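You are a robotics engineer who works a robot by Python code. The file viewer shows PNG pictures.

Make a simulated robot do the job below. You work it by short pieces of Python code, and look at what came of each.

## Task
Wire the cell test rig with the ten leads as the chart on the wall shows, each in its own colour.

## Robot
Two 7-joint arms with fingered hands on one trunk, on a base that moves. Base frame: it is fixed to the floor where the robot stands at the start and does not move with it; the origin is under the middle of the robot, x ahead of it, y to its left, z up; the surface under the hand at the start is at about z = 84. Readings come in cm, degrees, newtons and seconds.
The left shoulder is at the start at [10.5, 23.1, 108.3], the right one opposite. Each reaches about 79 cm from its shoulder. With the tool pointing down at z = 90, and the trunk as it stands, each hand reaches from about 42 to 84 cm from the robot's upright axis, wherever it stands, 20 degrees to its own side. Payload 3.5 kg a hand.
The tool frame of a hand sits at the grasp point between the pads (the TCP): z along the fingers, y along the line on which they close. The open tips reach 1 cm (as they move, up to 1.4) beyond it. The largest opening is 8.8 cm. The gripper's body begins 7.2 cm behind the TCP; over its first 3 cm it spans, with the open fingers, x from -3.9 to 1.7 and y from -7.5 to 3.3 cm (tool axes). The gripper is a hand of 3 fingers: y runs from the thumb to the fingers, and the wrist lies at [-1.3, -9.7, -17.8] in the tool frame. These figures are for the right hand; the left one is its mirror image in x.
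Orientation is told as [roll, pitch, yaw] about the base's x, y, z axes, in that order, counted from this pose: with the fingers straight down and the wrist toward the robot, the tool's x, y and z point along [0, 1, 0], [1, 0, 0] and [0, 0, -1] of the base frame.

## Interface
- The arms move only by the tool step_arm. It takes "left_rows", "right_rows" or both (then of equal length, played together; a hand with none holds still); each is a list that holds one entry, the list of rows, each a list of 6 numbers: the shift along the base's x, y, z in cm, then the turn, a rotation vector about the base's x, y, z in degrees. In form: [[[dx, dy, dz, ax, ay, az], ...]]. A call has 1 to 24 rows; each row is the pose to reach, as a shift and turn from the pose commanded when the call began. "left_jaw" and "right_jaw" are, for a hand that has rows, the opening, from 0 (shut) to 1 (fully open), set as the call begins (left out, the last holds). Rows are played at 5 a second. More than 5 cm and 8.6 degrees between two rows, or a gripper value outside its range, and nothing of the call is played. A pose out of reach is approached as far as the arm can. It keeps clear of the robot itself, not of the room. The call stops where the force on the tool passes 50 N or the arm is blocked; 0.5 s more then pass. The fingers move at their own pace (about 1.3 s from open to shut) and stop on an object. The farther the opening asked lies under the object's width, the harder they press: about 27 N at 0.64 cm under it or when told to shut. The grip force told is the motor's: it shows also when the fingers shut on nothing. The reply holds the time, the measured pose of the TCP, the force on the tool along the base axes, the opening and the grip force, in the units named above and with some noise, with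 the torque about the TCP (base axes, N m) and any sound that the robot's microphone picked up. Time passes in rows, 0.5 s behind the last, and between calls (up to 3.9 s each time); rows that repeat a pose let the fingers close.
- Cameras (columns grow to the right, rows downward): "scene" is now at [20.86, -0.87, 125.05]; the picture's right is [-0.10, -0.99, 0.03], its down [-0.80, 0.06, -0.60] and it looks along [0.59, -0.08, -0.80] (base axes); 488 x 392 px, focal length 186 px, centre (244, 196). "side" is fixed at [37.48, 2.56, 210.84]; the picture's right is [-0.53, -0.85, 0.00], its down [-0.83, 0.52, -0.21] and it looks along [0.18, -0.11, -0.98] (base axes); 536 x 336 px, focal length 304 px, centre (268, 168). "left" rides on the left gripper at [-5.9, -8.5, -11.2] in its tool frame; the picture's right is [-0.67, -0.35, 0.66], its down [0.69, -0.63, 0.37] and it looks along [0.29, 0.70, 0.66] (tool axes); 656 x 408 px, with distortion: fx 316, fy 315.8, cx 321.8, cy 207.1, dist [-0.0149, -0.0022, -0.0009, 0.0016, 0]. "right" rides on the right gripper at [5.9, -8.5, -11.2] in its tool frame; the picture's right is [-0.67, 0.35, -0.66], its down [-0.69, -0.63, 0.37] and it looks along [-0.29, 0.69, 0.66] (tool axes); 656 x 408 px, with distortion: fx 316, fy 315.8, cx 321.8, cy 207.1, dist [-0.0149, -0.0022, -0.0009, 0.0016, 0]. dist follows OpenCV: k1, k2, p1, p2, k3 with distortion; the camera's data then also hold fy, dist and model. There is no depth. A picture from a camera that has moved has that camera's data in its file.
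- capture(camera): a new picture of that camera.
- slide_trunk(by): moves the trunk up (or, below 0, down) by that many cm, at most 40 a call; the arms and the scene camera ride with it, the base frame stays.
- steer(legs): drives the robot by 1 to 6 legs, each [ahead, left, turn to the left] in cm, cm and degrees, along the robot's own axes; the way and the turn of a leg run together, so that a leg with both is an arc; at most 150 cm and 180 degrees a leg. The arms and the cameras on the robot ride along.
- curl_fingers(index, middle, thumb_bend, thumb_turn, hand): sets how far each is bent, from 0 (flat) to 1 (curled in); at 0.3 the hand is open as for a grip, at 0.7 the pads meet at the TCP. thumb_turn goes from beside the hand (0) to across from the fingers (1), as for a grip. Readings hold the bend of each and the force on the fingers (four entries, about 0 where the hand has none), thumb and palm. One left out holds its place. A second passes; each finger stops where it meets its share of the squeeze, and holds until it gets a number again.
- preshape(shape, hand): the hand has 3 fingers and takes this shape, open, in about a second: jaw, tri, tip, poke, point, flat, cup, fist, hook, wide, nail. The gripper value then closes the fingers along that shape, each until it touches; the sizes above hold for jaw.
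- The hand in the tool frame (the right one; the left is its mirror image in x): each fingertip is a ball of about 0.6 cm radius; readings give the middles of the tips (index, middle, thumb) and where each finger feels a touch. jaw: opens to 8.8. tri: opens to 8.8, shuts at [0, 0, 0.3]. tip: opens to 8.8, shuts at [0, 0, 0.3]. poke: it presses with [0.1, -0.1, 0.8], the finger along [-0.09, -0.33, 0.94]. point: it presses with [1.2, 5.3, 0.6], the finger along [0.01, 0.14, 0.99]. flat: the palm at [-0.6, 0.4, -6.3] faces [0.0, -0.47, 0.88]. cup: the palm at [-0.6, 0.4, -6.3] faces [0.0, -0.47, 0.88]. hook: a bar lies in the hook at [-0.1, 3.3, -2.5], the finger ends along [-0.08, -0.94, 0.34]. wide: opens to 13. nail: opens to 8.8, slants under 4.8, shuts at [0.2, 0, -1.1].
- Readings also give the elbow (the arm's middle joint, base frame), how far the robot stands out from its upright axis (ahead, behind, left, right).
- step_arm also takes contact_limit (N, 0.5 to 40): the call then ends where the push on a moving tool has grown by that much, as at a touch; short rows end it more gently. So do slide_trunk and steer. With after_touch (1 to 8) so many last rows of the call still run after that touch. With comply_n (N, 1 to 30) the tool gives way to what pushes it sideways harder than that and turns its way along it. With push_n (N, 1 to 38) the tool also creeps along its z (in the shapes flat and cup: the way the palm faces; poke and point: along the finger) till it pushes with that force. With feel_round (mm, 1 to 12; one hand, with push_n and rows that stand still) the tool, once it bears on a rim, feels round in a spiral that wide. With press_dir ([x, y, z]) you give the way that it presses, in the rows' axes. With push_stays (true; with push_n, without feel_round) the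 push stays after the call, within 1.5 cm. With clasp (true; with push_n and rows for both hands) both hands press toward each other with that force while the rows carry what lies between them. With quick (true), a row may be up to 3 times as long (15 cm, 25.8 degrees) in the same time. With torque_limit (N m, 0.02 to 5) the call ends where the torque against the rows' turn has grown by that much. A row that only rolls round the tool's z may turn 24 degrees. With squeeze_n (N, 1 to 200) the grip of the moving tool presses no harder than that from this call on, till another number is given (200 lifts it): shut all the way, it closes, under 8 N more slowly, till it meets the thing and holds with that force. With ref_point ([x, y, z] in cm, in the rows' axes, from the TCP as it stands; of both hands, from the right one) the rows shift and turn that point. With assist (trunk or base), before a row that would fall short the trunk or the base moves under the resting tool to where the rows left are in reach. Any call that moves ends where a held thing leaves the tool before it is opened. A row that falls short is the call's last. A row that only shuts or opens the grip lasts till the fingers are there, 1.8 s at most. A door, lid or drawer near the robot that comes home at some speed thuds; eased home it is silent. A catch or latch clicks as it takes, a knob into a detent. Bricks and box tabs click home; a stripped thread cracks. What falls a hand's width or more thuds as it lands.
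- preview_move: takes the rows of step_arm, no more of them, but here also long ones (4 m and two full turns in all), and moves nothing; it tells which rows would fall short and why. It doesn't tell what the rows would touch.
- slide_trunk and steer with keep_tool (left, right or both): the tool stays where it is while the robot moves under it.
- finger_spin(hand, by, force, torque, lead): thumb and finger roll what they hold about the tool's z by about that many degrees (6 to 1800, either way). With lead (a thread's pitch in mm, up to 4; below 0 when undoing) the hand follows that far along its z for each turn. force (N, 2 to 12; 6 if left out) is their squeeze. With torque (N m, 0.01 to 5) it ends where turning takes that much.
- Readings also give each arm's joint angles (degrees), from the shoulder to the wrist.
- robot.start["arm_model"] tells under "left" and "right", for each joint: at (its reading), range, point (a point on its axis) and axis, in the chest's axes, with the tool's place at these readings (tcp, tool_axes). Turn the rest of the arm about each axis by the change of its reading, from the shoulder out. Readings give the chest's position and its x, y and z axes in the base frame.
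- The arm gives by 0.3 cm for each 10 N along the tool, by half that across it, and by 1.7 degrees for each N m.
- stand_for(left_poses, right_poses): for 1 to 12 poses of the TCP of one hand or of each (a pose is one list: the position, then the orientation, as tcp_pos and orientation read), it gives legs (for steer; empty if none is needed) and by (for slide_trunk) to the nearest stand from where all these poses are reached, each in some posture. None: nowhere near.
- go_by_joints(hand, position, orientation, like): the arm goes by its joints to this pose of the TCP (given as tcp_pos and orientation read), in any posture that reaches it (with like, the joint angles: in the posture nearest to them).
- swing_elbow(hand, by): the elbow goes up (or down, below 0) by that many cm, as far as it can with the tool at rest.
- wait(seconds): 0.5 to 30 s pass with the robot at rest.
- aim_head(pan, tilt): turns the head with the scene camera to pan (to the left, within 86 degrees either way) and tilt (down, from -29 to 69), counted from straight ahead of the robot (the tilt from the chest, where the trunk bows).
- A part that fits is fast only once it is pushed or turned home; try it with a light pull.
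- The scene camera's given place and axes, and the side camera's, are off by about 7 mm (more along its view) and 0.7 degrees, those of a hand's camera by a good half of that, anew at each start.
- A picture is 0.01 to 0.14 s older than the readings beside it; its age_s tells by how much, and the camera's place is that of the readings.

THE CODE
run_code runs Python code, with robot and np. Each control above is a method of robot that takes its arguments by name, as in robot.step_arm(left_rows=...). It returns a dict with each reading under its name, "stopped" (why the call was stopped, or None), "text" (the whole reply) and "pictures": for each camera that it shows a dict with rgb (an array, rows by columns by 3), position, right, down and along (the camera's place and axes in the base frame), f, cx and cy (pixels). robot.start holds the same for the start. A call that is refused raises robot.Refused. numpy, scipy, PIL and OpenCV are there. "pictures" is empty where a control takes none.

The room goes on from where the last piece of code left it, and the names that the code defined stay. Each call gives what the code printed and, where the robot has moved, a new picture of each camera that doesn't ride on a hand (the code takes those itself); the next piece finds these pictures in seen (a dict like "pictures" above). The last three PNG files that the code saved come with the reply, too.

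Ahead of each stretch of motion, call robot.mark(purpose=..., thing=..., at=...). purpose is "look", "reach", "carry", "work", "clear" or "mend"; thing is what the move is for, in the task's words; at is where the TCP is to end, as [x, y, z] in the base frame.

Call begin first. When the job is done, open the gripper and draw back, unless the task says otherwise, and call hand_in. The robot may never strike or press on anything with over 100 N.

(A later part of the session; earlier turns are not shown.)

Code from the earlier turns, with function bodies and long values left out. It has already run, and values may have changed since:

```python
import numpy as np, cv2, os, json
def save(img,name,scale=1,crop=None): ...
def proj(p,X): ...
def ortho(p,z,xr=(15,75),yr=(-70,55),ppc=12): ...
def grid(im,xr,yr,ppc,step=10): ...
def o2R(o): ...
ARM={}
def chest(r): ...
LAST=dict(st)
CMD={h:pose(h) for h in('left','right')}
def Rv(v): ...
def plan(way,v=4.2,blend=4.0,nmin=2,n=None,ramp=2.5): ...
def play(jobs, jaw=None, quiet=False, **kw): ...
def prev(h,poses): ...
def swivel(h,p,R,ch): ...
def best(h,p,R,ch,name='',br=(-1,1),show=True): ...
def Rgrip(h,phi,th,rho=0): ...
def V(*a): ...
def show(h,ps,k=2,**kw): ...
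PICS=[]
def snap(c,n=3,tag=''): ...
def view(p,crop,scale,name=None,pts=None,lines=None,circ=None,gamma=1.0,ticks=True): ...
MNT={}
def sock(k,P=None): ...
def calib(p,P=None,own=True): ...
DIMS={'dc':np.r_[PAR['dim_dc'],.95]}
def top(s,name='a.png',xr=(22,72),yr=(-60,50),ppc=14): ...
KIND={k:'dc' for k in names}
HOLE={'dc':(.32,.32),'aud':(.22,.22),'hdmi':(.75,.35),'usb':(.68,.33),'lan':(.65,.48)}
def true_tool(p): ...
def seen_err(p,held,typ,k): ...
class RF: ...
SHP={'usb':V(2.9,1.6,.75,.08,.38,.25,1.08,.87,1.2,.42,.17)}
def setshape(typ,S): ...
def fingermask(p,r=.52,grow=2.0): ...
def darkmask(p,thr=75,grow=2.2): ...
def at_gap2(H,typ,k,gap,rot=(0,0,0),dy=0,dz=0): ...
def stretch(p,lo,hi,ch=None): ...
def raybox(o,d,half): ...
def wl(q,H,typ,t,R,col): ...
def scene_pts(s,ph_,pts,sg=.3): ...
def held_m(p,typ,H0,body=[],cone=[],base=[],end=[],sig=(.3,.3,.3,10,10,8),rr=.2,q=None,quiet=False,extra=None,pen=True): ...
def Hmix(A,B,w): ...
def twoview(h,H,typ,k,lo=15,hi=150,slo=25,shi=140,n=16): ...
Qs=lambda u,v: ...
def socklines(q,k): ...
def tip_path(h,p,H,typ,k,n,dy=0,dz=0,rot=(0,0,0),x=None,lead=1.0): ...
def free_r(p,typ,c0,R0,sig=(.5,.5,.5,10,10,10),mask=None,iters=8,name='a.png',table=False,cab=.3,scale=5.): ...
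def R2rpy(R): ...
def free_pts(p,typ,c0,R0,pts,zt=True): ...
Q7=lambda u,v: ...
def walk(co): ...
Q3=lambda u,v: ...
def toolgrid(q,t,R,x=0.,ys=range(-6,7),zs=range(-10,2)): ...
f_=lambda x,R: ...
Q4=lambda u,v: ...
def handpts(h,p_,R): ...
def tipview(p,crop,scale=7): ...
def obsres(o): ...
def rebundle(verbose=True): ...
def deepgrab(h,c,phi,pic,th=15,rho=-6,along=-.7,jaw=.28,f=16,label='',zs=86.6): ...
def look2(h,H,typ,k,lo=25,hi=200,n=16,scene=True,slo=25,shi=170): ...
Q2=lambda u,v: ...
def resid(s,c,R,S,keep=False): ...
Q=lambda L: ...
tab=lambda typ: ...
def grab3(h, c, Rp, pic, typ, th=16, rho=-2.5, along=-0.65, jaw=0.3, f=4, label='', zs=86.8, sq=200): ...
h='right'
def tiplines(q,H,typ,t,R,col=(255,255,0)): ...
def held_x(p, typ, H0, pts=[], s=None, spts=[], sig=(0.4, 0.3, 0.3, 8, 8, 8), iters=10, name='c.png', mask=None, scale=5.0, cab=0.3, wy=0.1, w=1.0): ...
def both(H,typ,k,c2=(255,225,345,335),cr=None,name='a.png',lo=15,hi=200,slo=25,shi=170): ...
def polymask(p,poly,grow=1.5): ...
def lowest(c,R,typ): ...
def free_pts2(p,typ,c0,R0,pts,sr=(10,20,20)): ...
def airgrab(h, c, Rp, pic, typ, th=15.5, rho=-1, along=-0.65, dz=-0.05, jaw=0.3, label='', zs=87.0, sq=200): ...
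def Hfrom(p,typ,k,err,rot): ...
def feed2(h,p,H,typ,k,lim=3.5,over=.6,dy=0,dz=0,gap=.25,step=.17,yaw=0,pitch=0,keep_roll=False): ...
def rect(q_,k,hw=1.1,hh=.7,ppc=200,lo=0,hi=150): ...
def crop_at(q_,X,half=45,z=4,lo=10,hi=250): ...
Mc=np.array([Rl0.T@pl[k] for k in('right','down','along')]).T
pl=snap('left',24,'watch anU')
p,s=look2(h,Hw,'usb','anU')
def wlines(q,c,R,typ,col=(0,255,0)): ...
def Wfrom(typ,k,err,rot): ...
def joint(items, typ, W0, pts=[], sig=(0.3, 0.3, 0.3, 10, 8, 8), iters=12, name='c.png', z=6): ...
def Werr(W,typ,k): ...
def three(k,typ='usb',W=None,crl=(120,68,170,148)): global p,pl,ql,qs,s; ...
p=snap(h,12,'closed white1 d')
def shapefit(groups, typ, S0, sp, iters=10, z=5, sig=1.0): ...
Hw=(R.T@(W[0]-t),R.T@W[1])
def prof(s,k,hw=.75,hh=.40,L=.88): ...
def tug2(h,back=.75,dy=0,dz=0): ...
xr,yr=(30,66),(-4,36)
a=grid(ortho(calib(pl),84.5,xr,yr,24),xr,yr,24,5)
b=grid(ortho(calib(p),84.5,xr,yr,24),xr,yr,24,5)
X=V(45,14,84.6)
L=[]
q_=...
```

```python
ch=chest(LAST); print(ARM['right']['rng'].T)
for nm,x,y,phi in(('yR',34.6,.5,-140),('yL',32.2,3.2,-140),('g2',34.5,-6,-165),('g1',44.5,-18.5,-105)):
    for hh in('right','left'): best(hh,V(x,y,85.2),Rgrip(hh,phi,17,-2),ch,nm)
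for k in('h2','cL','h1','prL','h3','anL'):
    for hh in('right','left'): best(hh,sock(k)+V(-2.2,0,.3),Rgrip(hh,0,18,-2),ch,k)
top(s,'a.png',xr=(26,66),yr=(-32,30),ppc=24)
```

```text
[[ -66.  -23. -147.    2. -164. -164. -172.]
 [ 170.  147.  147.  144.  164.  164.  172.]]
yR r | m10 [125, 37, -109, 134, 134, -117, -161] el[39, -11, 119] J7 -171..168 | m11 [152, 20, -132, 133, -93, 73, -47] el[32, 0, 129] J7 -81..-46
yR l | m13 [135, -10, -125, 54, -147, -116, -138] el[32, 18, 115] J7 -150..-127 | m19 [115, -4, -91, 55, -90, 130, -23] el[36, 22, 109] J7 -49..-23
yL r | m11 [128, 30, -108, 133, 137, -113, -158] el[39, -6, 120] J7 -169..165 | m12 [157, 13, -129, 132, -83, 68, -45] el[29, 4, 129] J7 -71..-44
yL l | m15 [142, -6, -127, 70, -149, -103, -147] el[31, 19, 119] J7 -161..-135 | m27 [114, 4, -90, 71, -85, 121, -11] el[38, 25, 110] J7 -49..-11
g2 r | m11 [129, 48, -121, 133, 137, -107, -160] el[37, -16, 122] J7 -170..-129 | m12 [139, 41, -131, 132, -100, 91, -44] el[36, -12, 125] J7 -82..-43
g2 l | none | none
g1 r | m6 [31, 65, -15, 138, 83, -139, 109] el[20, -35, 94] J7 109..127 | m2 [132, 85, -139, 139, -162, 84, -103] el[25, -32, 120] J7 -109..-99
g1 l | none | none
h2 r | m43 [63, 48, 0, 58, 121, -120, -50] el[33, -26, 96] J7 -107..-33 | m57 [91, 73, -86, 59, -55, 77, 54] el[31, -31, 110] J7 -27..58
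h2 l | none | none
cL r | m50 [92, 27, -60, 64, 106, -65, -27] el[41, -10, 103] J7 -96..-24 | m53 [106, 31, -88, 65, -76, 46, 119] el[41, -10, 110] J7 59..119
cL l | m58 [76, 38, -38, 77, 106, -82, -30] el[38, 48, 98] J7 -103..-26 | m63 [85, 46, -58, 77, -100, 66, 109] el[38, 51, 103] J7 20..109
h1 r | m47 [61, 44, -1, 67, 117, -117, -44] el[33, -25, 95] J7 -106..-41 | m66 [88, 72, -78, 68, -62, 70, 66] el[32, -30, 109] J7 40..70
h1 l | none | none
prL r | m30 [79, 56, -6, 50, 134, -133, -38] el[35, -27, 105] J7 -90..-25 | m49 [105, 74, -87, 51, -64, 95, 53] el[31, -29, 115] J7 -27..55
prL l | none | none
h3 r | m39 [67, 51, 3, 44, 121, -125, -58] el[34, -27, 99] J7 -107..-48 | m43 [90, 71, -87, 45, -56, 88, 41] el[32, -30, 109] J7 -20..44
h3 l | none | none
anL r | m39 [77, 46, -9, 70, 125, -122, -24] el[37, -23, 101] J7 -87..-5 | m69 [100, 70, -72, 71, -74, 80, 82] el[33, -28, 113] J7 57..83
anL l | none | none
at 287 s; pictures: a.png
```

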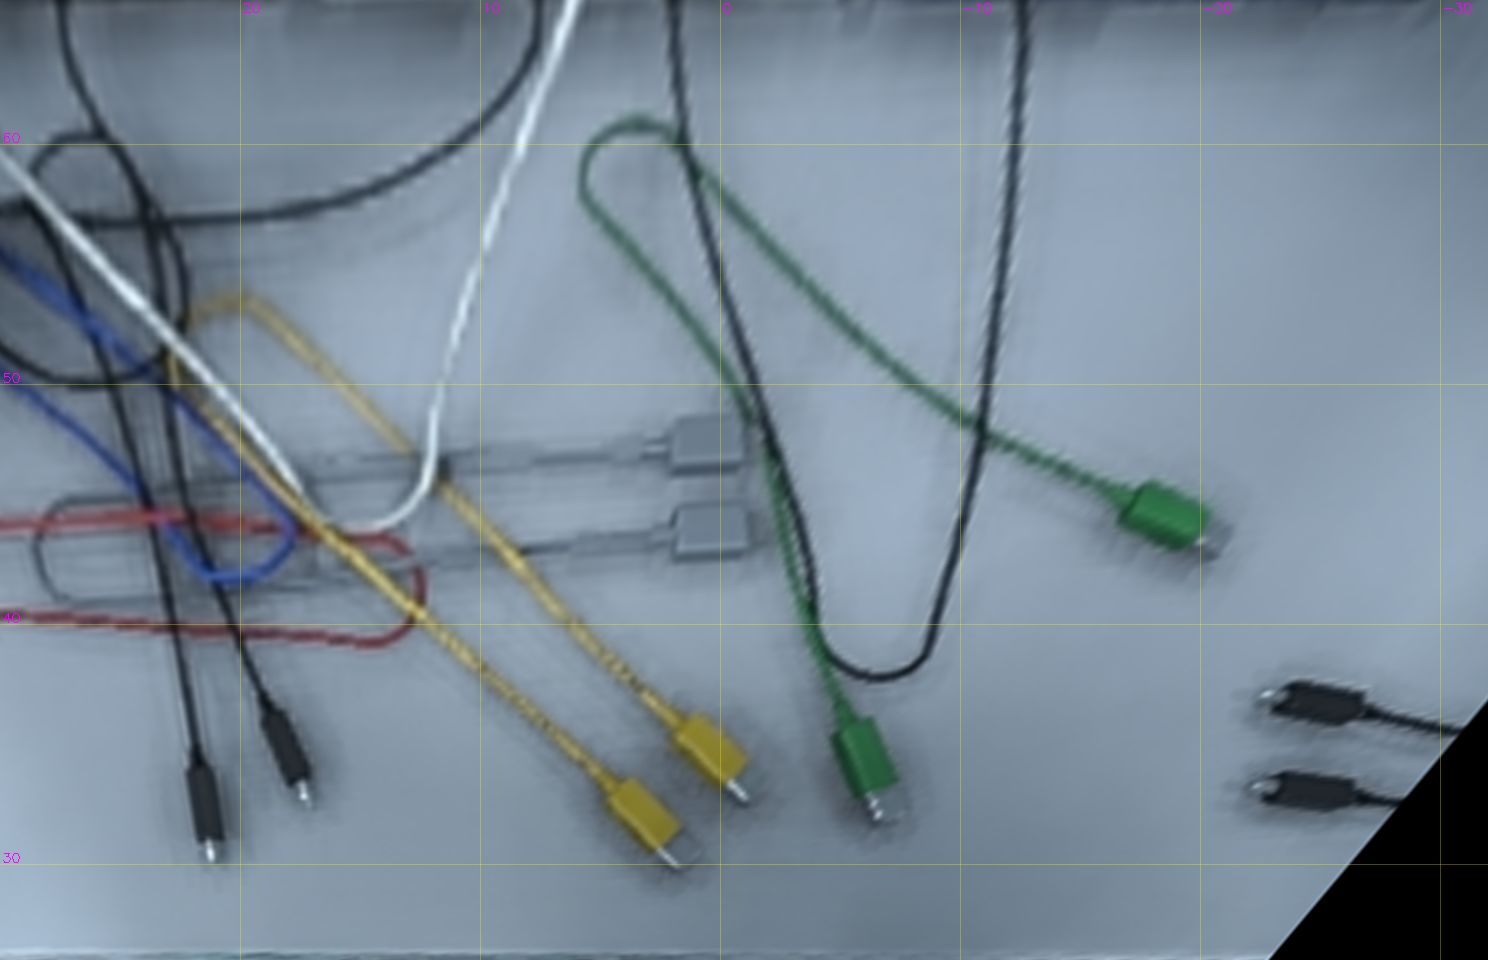

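```python
def shifted(ch,dx=0,dy=0,dz=0): return (ch[0]+V(dx,dy,dz),ch[1])
print(type(ch),ch[0])
for dx,dy in((0,0),(-5,0),(-9,0),(-5,6),(-5,-8),(0,8)):
    c_=shifted(ch,dx,dy); o=[x for x in swivel('right',V(34.6,.5,85.2),Rgrip('right',-138,17,-2),c_) if x[1][5]<0 and x[1][6]>0 and x[2][2]>92 and x[0]>0]
    o.sort(key=lambda x:-x[0]); o2=best('right',sock('h2')+V(-2.2,0,.3),Rgrip('right',0,18,-2),c_,show=False)
    print(dx,dy,[(round(x[0]),x[1].round().astype(int).tolist(),x[2].round().astype(int).tolist()) for x in o[:2]],'h2',[(round(v[0]),round(v[1][3])) for v in o2.values()])
c=CMD[h]
for phi in(-138,-128):
    Rg=Rgrip(h,phi,17,-2); ps=plan([c,(c[0]+V(-3,0,4),c[1]),(V(46,0,98),Rgrip(h,-60,17,-2)),(V(35,.5,90),Rg),(V(35,.5,85.3),Rg)],v=4.2); prev(h,ps)
```

```text
<class 'tuple'> [  4.96  15.01 106.69]
0 0 [(8, [161, 10, -139, 133, 129, -55, 162], [27, 6, 130]), (4, [166, 4, -142, 133, 133, -47, 154], [25, 8, 130])] h2 [(43, 58), (57, 59)]
-5 0 [(8, [153, 18, -139, 125, 127, -67, 161], [26, 1, 129]), (6, [148, 23, -135, 125, 125, -76, 166], [28, -2, 128])] h2 [(24, 26), (24, 26)]
-9 0 [(10, [146, 24, -137, 117, 126, -76, 159], [25, -2, 127]), (9, [142, 29, -132, 118, 125, -85, 163], [26, -5, 126])] h2 []
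-5 6 [(4, [147, 33, -141, 132, 114, -75, 168], [29, -1, 128]), (2, [151, 27, -145, 132, 114, -67, 164], [27, 2, 129])] h2 []
-5 -8 [(13, [155, 7, -134, 112, 143, -71, 155], [24, -1, 128]), (10, [150, 11, -129, 112, 139, -78, 162], [26, -4, 127])] h2 [(46, 48), (47, 49)]
0 8 [] h2 [(32, 34), (33, 35)]
every row is in reach
right fingertips at the last pose, as now bent (base frame): [[36.2, 0.0, 84.7], [34.9, -0.9, 85.3], [34.5, 1.4, 84.9]]
every row is in reach
right fingertips at the last pose, as now bent (base frame): [[36.3, 0.2, 84.7], [35.1, -0.9, 85.3], [34.3, 1.3, 84.9]]
at 287 s; pictures: scene, side
```

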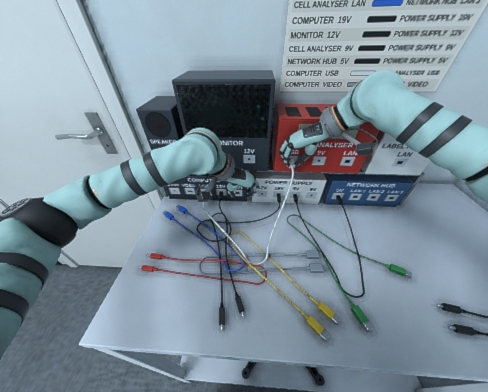

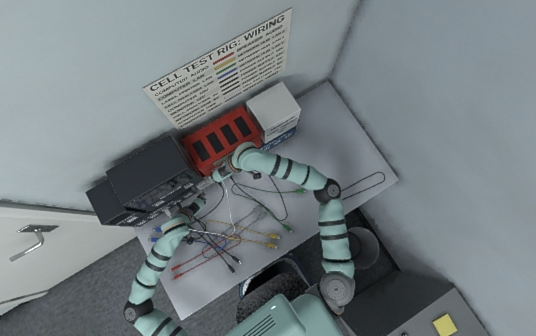

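```python
for dx,dy in((0,-7),(-2,-9),(-3,-11)):
    c_=shifted(ch,dx,dy); print('--',dx,dy)
    o=[x for x in swivel('right',V(34.6,.5,85.2),Rgrip('right',-134,17,-2),c_) if x[1][5]<0 and x[1][6]>0 and x[2][2]>92 and x[0]>0]; o.sort(key=lambda x:x[2][2])
    print('yR',[(round(x[0]),round(x[1][6]),round(x[2][2])) for x in o])
    for nm,x,y,phi in(('yL',32.2,3.2,-150),('g2',34.5,-6,-165),('g1',44.5,-18.5,-105),('D',35,-24.6,83)): best('right',V(x,y,85.2),Rgrip('right',phi,17,-2),c_,nm)
    for k in('cL','h3','prL'): best('right',sock(k)+V(-2.2,0,.3),Rgrip('right',0,18,-2),c_,k)
    for k in('h2','h3'): best('left',sock(k)+V(-6,14,3),o2R([23,3,-77]),c_,'watch '+k)
```

```text
-- 0 -7
yR [(3, 169, 128), (10, 162, 129), (5, 154, 129)]
yL r | m14 [127, 19, -103, 117, 150, -117, -153] el[38, -8, 118] J7 -167..169 | m28 [139, 15, -112, 116, -92, 99, -48] el[35, -5, 123] J7 -71..-48
g2 r | m17 [124, 38, -109, 124, 147, -115, -151] el[39, -18, 119] J7 -170..168 | m20 [140, 29, -125, 124, -89, 91, -44] el[36, -12, 125] J7 -71..-44
g1 r | m5 [51, 62, -38, 139, 101, -158, 140] el[27, -39, 96] J7 136..143 | m5 [135, 65, -138, 139, -154, 86, -87] el[32, -31, 123] J7 -165..-81
D r | none | m32 [45, 87, -36, 112, -101, 128, -6] el[20, -44, 105] J7 -22..-4
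cL r | m40 [103, 17, -75, 50, 117, -55, -33] el[41, -10, 107] J7 -80..-27 | m41 [109, 18, -89, 50, -73, 47, 117] el[41, -10, 109] J7 73..118
h3 r | m44 [62, 47, 0, 61, 120, -119, -48] el[33, -33, 96] J7 -107..-31 | m60 [91, 73, -86, 62, -56, 74, 57] el[31, -38, 110] J7 -28..62
prL r | m33 [76, 52, -8, 63, 131, -126, -31] el[35, -33, 103] J7 -89..-9 | m62 [103, 74, -79, 64, -68, 85, 69] el[32, -36, 114] J7 48..71
watch h2 l | m43 [113, 20, -87, 68, 97, -53, 8] el[40, 26, 112] J7 -32..9 | m25 [98, 14, -60, 68, -139, 74, 147] el[40, 26, 104] J7 99..163
watch h3 l | m31 [116, 8, -88, 52, 104, -52, 3] el[39, 20, 112] J7 -25..4 | m27 [103, 4, -60, 52, -137, 70, 145] el[39, 20, 105] J7 111..156
-- -2 -9
yR [(2, 170, 126), (9, 163, 128), (0, 139, 128), (10, 156, 128), (5, 148, 128)]
yL r | m13 [128, 17, -103, 110, 151, -118, -157] el[36, -9, 118] J7 -171..165 | m34 [134, 15, -108, 110, -100, 109, -55] el[35, -7, 121] J7 -77..-53
g2 r | m15 [125, 34, -110, 118, 149, -115, -155] el[37, -18, 119] J7 -167..171 | m27 [130, 32, -115, 117, -101, 107, -50] el[36, -17, 121] J7 -75..-48
g1 r | m10 [132, 62, -133, 134, 80, -87, 141] el[31, -32, 123] J7 137..143 | m10 [132, 62, -133, 134, -151, 87, -90] el[31, -32, 123] J7 -163..-79
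D r | none | m35 [52, 83, -41, 109, -102, 129, -3] el[21, -45, 104] J7 -20..-1
cL r | m26 [108, 6, -83, 28, 137, -56, -47] el[37, -6, 107] J7 -70..-40 | m26 [110, 6, -91, 28, -63, 54, 102] el[37, -6, 108] J7 68..103
h3 r | m46 [66, 46, -6, 56, 118, -114, -51] el[32, -34, 97] J7 -106..-41 | m55 [93, 68, -86, 57, -56, 75, 58] el[31, -38, 109] J7 -14..62
prL r | m38 [80, 47, -7, 57, 125, -126, -32] el[35, -32, 103] J7 -89..-17 | m56 [108, 69, -87, 58, -63, 84, 68] el[31, -36, 115] J7 -15..70
watch h2 l | m45 [112, 22, -87, 66, 100, -52, 2] el[39, 25, 112] J7 -26..3 | m28 [97, 17, -59, 65, -136, 72, 143] el[39, 25, 104] J7 93..157
watch h3 l | m33 [115, 10, -88, 50, 107, -52, -3] el[37, 19, 111] J7 -22..0 | m29 [102, 6, -60, 50, -134, 69, 141] el[37, 19, 105] J7 105..150
-- -3 -11
yR [(6, 166, 126), (13, 159, 127), (10, 152, 128), (5, 144, 128)]
yL r | m12 [129, 14, -104, 104, 152, -118, -160] el[35, -9, 118] J7 -167..170 | m37 [129, 14, -104, 104, -108, 118, -60] el[35, -9, 118] J7 -80..-57
g2 r | m14 [126, 30, -110, 113, 150, -115, -158] el[36, -18, 119] J7 -170..168 | m31 [126, 30, -110, 113, -106, 115, -53] el[36, -18, 119] J7 -77..-51
g1 r | m13 [133, 56, -133, 131, 82, -84, 141] el[31, -31, 123] J7 139..144 | m13 [133, 56, -133, 131, -146, 84, -87] el[31, -31, 123] J7 -170..-76
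D r | none | m35 [59, 81, -47, 109, -99, 126, 1] el[21, -46, 105] J7 -10..1
cL r | none | none
h3 r | m49 [68, 44, -6, 54, 115, -113, -51] el[32, -34, 97] J7 -105..-44 | m53 [97, 65, -93, 55, -50, 72, 58] el[32, -38, 110] J7 -7..64
prL r | m39 [82, 44, -7, 55, 122, -125, -33] el[35, -32, 103] J7 -89..-17 | m54 [108, 65, -87, 56, -63, 83, 69] el[31, -37, 115] J7 -13..72
watch h2 l | m47 [111, 24, -87, 67, 101, -51, 0] el[38, 25, 112] J7 -29..1 | m30 [96, 19, -59, 66, -134, 72, 141] el[38, 25, 104] J7 87..154
watch h3 l | m36 [114, 13, -88, 53, 107, -51, -4] el[37, 19, 111] J7 -24..-2 | m31 [101, 9, -59, 52, -133, 69, 140] el[37, 19, 105] J7 99..149
at 287 s; pictures: none, as the robot has not moved
```

```python
rs=[q for q in PICS if q['cam']=='right' and q['tag']=='near anU']; print([(q['id'],q['state']['clock']) for q in rs])
for q_ in [q for q in rs if q['state']['clock'] in(282.5,283.3)]:
    t_,R_=true_tool(q_); print('truth',seen_err(q_,Hw,'usb','anU'))
    for dd,dr in(((0,0,0),(0,0,0)),((.1,0,.15),(3,3,3)),((-.1,0,-.15),(-3,-3,-3))):
        H_=held_x(q_,'usb',(Hw[0]+Hw[1]@V(*dd),Hw[1]@Rv(dr)),mask=darkmask(q_,70,2),sig=(.3,.25,.25,6,6,6),name=None,iters=10,wy=.06); print('   ',seen_err(q_,H_,'usb','anU'))
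for i in(118,145,149):
    q_=PICS[i]; H_=held_x(q_,'usb',Hfrom(q_,'usb','anU',(0,0,0),(0,0,0)),mask=darkmask(q_,70,2),sig=(.3,.25,.25,6,6,6),name=None,iters=10,wy=.06); print(i,q_['state']['clock'],seen_err(q_,H_,'usb','anU'))
```

```text
[(116, 219.1), (118, 220.9), (120, 223.2), (122, 224.8), (124, 225.8), (126, 227.0), (128, 228.0), (130, 229.2), (132, 230.3), (143, 257.0), (145, 259.2), (147, 260.3), (149, 262.4), (151, 264.1), (155, 266.5), (158, 268.3), (164, 282.5), (167, 283.3), (170, 284.8), (173, 285.8), (176, 286.7), (179, 287.3)]
truth (array([-0.42,  0.29,  0.04]), array([-2. ,  0.4, -1.5]))
change [-0.06  0.    0.11  2.11  1.81  3.94] +- [0.03 0.03 0.03 1.4  0.68 0.87] rms 7.2 obs []
  tips in plug [[-1.0, 1.25, 0.08], [0.33, 1.16, 0.39], [-0.76, -1.08, 0.05]] touch [[-1.07, 0.98, 0.02], [0.37, 0.79, 0.29], [-0.68, -0.88, 0.1]]
    (array([-0.48,  0.46,  0.07]), array([0.14, 2.25, 2.4 ]))
change [ -0.04   0.08   0.01 -12.45  -2.06   1.9 ] +- [0.04 0.04 0.04 1.77 0.8  0.86] rms 7.7 obs []
  tips in plug [[-1.09, 1.17, 0.28], [0.24, 1.0, 0.54], [-0.9, -1.11, -0.22]] touch [[-1.17, 0.92, 0.17], [0.27, 0.65, 0.37], [-0.81, -0.93, -0.14]]
    (array([-0.37,  0.58,  0.15]), array([-11.31,   1.16,   3.68]))
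change [-0.15  0.12 -0.04  1.73  9.62  8.37] +- [0.04 0.04 0.04 1.12 0.74 0.88] rms 10.9 obs []
  tips in plug [[-0.85, 1.13, 0.39], [0.45, 0.99, 0.81], [-0.65, -1.21, 0.25]] touch [[-0.92, 0.86, 0.31], [0.48, 0.62, 0.69], [-0.57, -1.02, 0.31]]
    (array([-0.68,  0.62, -0.46]), array([-3.11,  7.3 ,  3.55]))
truth (array([-0.25,  0.01,  0.04]), array([-0.48,  0.09,  0.84]))
change [-0.02  0.02  0.07  2.49  1.7   3.27] +- [0.03 0.03 0.04 1.57 0.8  0.98] rms 7.0 obs []
  tips in plug [[-1.06, 1.23, 0.11], [0.28, 1.16, 0.41], [-0.79, -1.1, 0.09]] touch [[-1.14, 0.91, 0.05], [0.3, 0.71, 0.33], [-0.69, -0.8, 0.13]]
    (array([-0.28,  0.16,  0.05]), array([2.  , 1.83, 4.1 ]))
change [-0.06  0.1  -0.04 -7.75  1.2   3.84] +- [0.03 0.04 0.03 1.88 0.8  0.83] rms 7.6 obs []
  tips in plug [[-1.04, 1.21, 0.17], [0.27, 1.01, 0.52], [-0.91, -1.12, -0.13]] touch [[-1.14, 0.9, 0.06], [0.27, 0.57, 0.38], [-0.8, -0.84, -0.05]]
    (array([-0.25,  0.39, -0.02]), array([-5.19,  3.97,  7.89]))
change [-0.14  0.07  0.01  1.43  7.64  6.12] +- [0.03 0.03 0.03 1.   0.64 0.85] rms 10.9 obs []
  tips in plug [[-0.88, 1.14, 0.38], [0.44, 1.05, 0.75], [-0.58, -1.18, 0.22]] touch [[-0.96, 0.82, 0.29], [0.47, 0.61, 0.64], [-0.49, -0.89, 0.28]]
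    (array([-0.51,  0.2 , -0.31]), array([-2.04,  4.86,  3.77]))
change [ -0.03   0.    -0.01 -11.84  -2.9   -0.09] +- [0.03 0.02 0.03 1.1  0.81 0.77] rms 8.1 obs []
  tips in plug [[-1.16, 1.18, 0.08], [0.32, 1.02, 0.43], [-0.78, -1.07, -0.14]] touch [[-1.08, 0.95, 0.04], [0.35, 0.71, 0.44], [-0.79, -0.66, -0.11]]
118 220.9 (array([-0.03,  0.01,  0.11]), array([-11.84,  -2.9 ,  -0.09]))
change [-0.17 -0.11  0.1   0.42  2.19  2.97] +- [0.04 0.03 0.03 0.99 0.84 0.72] rms 6.3 obs []
  tips in plug [[-1.0, 1.13, -0.21], [0.58, 1.11, 0.27], [-0.6, -1.07, 0.17]] touch [[-0.95, 0.84, -0.23], [0.41, 0.71, 0.36], [-0.61, -0.7, 0.1]]
145 259.2 (array([-0.18,  0.01,  0.01]), array([0.42, 2.19, 2.97]))
change [-0.04  0.15  0.05 -1.41 -1.68  5.37] +- [0.03 0.02 0.03 0.97 0.7  0.58] rms 7.0 obs []
  tips in plug [[-0.94, 1.1, -0.07], [0.29, 1.02, 0.24], [-0.74, -1.13, 0.07]] touch [[-0.99, 0.82, -0.1], [0.27, 0.73, 0.15], [-0.67, -0.75, 0.11]]
149 262.4 (array([-0.05,  0.38,  0.12]), array([-1.41, -1.68,  5.37]))
at 287 s; pictures: none, as the robot has not moved
```

```python
for P,o in(((59,-4,92),[23,3,-77]),((58,-6,92),[25,3,-85]),((59,-7,91.5),[25,-5,-90])):
    R_=o2R(o); b_=best('left',V(*P),R_,ch,str(P),br=(-1,)); C=V(*P)+R_@MNT['left'][0]; d=sock('h2')-C; x=(R_@Mc).T@d
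    print('   cam',C.round(1),'dist',round(np.linalg.norm(d),1),'az',round(np.degrees(np.arctan2(d[1],d[0]))),'el',round(np.degrees(np.arcsin(d[2]/np.linalg.norm(d)))),'uv',(322+316*x[0]/x[2]).round(),(207+316*x[1]/x[2]).round())
c=CMD[h]; Rg=Rgrip(h,-136,17,-2)
ps=plan([c,(c[0]+V(-1.8,0,3.5),c[1]),(V(56,1,104),Rgrip(h,-15,17,-2)),(V(44,-2,96),Rgrip(h,-80,17,-2)),(V(35.0,.9,89.3),Rg)],v=4.2); show(h,ps,k=3); prev(h,ps)
```

```text
(59, -4, 92) l | m36 [116, 13, -87, 61, 100, -54, 9] el[39, 29, 112] J7 -19..9
   cam [ 47.6   1.7 100.4] dist 31.7 az -50 el -23 uv 276.0 145.0
(58, -6, 92) l | m34 [117, 11, -87, 59, 103, -50, -2] el[39, 28, 112] J7 -60..0
   cam [ 47.3   1.2 100.1] dist 31.5 az -49 el -23 uv 275.0 190.0
(59, -7, 91.5) l | m35 [114, 12, -88, 59, 107, -38, -15] el[40, 29, 111] J7 -93..-11
   cam [48.9  2.1 98.4] dist 30.6 az -53 el -20 uv 295.0 208.0
[ 59.3   3.7 104.2] [ 86.  54. -35.  90. 122. -93.  -9.] 0.0 el [ 37. -24. 107.] wr [ 54.  -7. 121.]
[ 53.4   0.4 102.3] [ 86.  71. -43. 115. 108. -84.  24.] 0.0 el [ 32. -30. 110.] wr [ 45.  -7. 119.]
[49.1 -0.7 99.4] [ 95.  77. -58. 131.  96. -89.  65.] 0.0 el [ 30. -31. 113.] wr [ 39.  -4. 116.]
[44.8 -1.8 96.6] [ 110.   74.  -78.  141.   98. -106.  108.] 0.0 el [ 31. -29. 117.] wr [ 34.  -1. 114.]
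[41.  -1.  93.7] [ 134.   60. -105.  142.  109. -109.  147.] 0.0 el [ 33. -21. 124.] wr [ 31.   4. 111.]
[37.2  0.2 91. ] [ 150.   39. -122.  138.  121.  -92.  166.] 0.0 el [ 32.  -9. 130.] wr [ 31.   9. 108.]
[35.   0.9 89.3] [ 157.   26. -129.  134.  131.  -78.  168.] 0.0 el [ 30.  -2. 132.] wr [ 31.  11. 106.]
21 rows; max step 3.54 7.84 7.84
every row is in reach
right fingertips at the last pose, as now bent (base frame): [[36.2, 0.5, 88.7], [34.9, -0.5, 89.3], [34.5, 1.8, 88.9]]
at 287 s; pictures: scene, side
```

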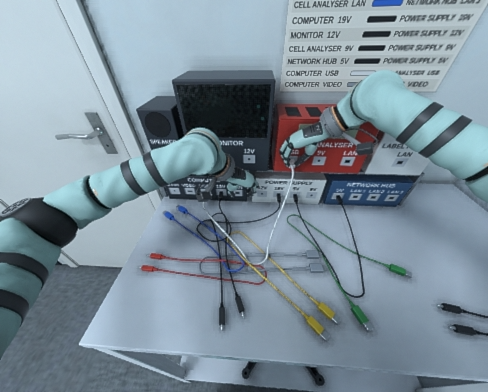

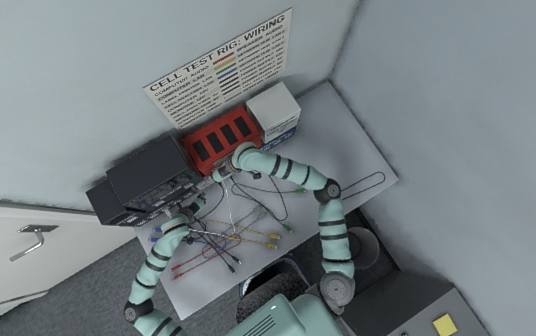

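```python
c=CMD[h]; Rg=Rgrip(h,-136,17,-2)
ps=[c,c]+plan([c,(c[0]+V(-1.8,0,3.5),c[1]),(V(55,2,103),Rgrip(h,-35,17,-2)),(V(48,3,97),Rgrip(h,-108,17,-2)),(V(40,2,92),Rgrip(h,-133,17,-2)),(V(35.0,.9,89.3),Rg)],v=4.3)
show(h,ps,k=4); pv=prev(h,ps)
if 'every row' in pv['text']:
    robot.mark(purpose='clear',thing='white lead',at=[61,6,104.5]); r=play({h:ps[:6]},jaw={h:.36},quiet=True) if 0 else None
    robot.mark(purpose='reach',thing='yellow lead: right plug',at=[35,.9,89.3])
    r=play({h:ps},jaw={h:.36})
    p=snap(h,12,'hover yR'); save(view(stretch(p,10,240),(160,150,400,400),5),'a.png')
```

```text
[ 63.5   5.9 101.7] [ 86.  43. -31.  75. 121. -97. -23.] 0.0 el [ 39. -20. 104.] wr [ 60.  -5. 118.]
[ 57.3   3.3 103.5] [ 86.  60. -39. 103. 109. -89.  16.] 0.0 el [ 35. -26. 107.] wr [ 49.  -5. 120.]
[ 53.    2.3 101.3] [102.  68. -63. 121.  97. -93.  67.] 0.0 el [ 34. -27. 114.] wr [ 42.  -0. 118.]
[49.9  2.7 98.6] [ 124.   59.  -90.  123.  106. -108.  118.] 0.0 el [ 35. -21. 121.] wr [ 40.   6. 116.]
[44.   2.5 94.5] [ 145.   43. -116.  123.  126. -102.  154.] 0.0 el [ 33. -12. 128.] wr [ 37.  11. 112.]
[35.   0.9 89.3] [ 157.   26. -129.  134.  131.  -78.  168.] 0.0 el [ 30.  -2. 132.] wr [ 31.  11. 106.]
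23 rows; max step 4.1 8.24 8.24
every row is in reach
right fingertips at the last pose, as now bent (base frame): [[36.2, 0.5, 88.7], [34.9, -0.5, 89.3], [34.5, 1.8, 88.9]]
right tcp [34.9, 1.03, 89.34] [-17.2, -2.1, -46.0] F [0.4, 0.0, -0.1] M [-0.02, -0.03, 0.01] w 3.1 g 0.0 ff [0.0, 0.1, 0.1, 0.1, 0.0, 0.0]
   q [152.6, 30.1, -124.5, 134.4, 132.3, -86.1, 173.1] elbow [31.11, -4.42, 130.42] tips [[0.45, 2.18, 0.26], [-0.86, 2.29, 0.35], [0.06, -2.21, 0.33]]
   stopped: None | clock: 294.2 | right joints allow a turn about the tool's z of: [30.0, -30.0]
at 294 s; pictures: scene, side, a.png
```

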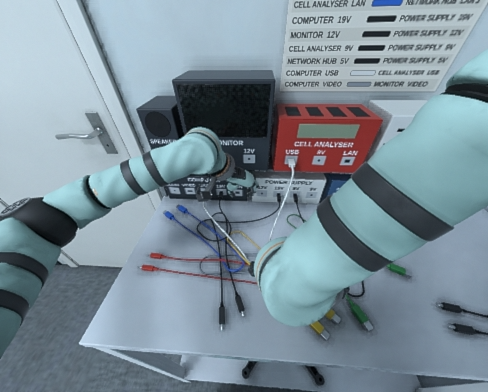

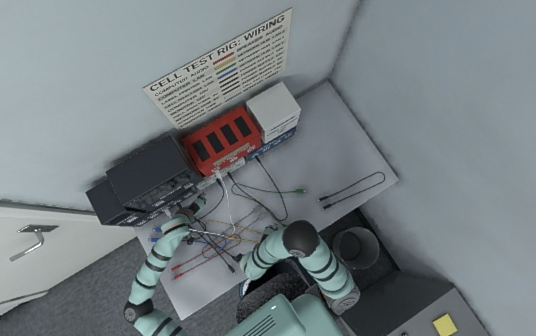

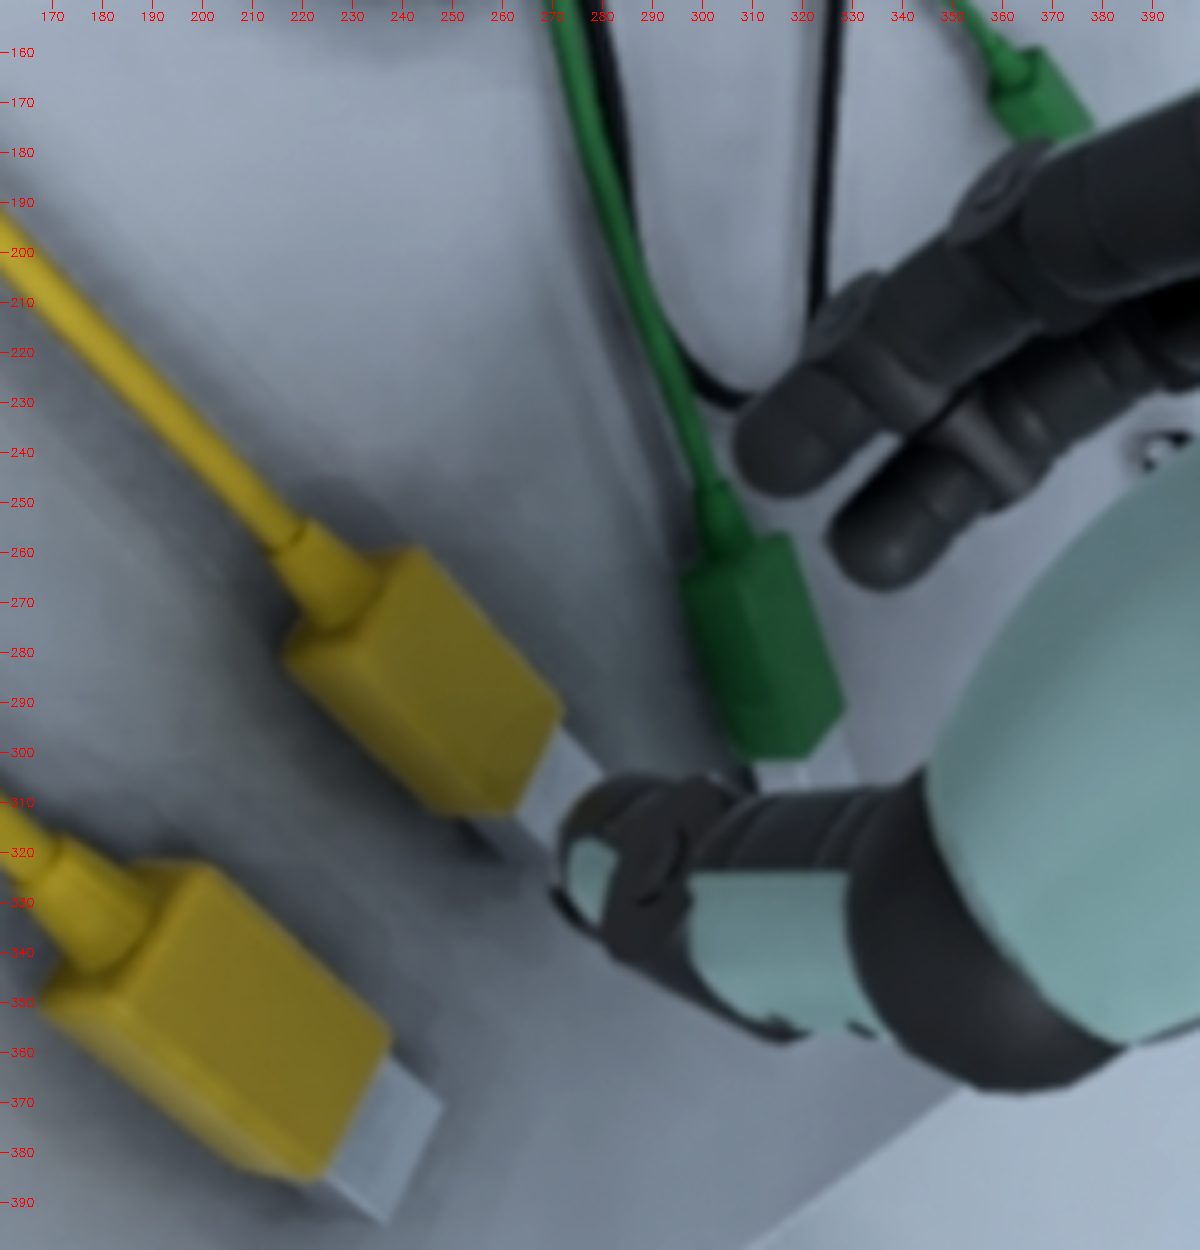

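```python
import time, inspect
import types
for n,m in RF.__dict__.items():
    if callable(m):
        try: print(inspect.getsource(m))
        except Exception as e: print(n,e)
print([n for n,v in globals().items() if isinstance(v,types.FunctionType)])
print(KIND, HOLE, DIMS, SHP)
view(p,None,1.5) if False else None
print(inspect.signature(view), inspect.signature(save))
```

```text
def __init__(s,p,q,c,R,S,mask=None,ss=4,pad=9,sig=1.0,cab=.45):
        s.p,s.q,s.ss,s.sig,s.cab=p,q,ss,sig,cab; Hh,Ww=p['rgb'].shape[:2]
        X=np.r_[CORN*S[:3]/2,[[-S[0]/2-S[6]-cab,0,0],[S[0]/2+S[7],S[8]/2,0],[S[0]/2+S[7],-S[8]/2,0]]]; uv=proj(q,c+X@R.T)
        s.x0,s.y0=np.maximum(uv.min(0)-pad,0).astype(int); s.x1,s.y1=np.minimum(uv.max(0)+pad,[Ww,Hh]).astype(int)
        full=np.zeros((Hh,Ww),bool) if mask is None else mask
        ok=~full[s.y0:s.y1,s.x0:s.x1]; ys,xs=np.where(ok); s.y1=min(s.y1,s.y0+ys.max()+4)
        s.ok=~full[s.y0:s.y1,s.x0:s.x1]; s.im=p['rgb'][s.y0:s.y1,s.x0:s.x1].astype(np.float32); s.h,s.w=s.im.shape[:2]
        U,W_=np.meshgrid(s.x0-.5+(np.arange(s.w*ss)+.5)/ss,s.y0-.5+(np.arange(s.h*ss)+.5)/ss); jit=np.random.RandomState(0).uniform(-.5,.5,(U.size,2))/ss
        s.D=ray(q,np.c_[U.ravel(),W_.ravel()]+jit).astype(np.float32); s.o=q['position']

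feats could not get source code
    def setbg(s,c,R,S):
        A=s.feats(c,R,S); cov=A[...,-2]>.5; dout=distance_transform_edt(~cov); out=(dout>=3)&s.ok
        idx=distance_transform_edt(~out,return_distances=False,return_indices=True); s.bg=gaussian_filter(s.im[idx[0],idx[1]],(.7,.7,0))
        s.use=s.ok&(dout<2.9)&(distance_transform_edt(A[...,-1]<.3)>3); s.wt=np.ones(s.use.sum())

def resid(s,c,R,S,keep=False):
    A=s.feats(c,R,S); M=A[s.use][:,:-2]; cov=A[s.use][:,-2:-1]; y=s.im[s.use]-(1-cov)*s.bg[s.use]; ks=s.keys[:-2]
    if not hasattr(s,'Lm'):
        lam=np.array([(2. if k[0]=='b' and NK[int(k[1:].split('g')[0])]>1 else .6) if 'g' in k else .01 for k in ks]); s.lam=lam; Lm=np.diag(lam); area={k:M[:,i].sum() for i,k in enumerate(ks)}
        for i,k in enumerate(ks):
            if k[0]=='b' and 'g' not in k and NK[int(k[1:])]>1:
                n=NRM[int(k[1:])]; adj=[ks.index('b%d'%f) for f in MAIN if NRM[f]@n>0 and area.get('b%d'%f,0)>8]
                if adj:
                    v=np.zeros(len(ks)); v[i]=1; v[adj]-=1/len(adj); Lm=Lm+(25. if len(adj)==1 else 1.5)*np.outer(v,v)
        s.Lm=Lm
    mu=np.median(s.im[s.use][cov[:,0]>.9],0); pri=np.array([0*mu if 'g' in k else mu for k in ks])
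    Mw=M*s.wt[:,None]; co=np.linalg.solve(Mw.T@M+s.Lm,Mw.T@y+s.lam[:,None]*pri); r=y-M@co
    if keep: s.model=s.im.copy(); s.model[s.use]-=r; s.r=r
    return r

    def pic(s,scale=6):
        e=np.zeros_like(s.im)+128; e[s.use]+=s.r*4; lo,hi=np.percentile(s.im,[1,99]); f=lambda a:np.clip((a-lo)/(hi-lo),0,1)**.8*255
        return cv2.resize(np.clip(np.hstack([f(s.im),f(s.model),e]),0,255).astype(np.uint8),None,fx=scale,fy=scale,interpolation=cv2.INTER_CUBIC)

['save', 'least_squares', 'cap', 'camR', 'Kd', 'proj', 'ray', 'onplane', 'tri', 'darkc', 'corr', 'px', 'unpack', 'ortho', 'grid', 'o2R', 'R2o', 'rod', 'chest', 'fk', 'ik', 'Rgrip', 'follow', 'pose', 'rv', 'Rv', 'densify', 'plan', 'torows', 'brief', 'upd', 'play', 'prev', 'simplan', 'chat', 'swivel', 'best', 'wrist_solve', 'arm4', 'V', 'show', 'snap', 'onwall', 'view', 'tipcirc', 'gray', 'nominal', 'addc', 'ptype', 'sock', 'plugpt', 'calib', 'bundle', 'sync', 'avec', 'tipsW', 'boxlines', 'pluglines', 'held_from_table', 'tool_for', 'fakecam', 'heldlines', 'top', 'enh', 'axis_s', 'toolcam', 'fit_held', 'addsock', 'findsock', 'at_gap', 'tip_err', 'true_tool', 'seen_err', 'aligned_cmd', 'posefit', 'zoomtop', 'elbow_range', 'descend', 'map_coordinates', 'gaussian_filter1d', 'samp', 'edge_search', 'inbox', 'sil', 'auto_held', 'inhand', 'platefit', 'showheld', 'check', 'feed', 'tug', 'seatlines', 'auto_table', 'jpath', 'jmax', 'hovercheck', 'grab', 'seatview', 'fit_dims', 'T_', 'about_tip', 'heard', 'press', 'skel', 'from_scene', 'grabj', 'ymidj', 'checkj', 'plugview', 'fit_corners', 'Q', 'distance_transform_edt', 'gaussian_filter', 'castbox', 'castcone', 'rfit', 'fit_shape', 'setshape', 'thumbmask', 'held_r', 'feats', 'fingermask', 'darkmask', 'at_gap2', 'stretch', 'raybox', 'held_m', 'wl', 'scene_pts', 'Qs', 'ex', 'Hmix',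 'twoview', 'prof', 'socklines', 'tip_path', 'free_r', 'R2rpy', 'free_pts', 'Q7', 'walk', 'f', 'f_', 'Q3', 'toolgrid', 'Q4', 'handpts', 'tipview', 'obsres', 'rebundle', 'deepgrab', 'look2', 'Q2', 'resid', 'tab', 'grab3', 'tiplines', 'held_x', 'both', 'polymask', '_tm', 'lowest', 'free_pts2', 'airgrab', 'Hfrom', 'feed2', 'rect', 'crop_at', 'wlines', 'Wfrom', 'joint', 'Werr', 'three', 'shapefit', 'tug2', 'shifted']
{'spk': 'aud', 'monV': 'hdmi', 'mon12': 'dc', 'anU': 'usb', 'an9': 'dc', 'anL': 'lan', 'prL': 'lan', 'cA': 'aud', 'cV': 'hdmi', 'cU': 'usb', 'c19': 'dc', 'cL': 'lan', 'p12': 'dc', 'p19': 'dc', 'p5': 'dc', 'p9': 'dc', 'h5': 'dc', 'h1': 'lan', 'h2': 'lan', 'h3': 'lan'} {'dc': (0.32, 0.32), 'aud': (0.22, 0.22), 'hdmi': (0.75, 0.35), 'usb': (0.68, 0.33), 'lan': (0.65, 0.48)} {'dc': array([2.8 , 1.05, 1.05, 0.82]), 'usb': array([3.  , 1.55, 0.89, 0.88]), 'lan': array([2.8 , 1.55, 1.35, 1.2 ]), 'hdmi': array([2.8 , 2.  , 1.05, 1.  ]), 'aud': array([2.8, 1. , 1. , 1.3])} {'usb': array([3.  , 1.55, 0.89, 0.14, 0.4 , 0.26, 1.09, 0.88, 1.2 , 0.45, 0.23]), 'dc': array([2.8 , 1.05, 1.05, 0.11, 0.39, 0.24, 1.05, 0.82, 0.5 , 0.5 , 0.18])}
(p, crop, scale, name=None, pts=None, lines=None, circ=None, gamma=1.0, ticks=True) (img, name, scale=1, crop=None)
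at 294 s; pictures: none, as the robot has not moved
```

```python
print(p['tag'],p['id'],p['cam'])
view(p,(0,0,656,408),2,'a.png')
view(stretch(p,10,230),(150,235,300,400),7,'b.png')
s=snap('scene',10,'now'); view(s,(0,0,488,392),2.5,'c.png')
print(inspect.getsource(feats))
```

```text
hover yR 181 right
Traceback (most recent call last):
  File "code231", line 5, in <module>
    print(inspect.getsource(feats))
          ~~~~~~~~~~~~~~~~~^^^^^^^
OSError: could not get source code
at 294 s; pictures: a.png, b.png, c.png
```

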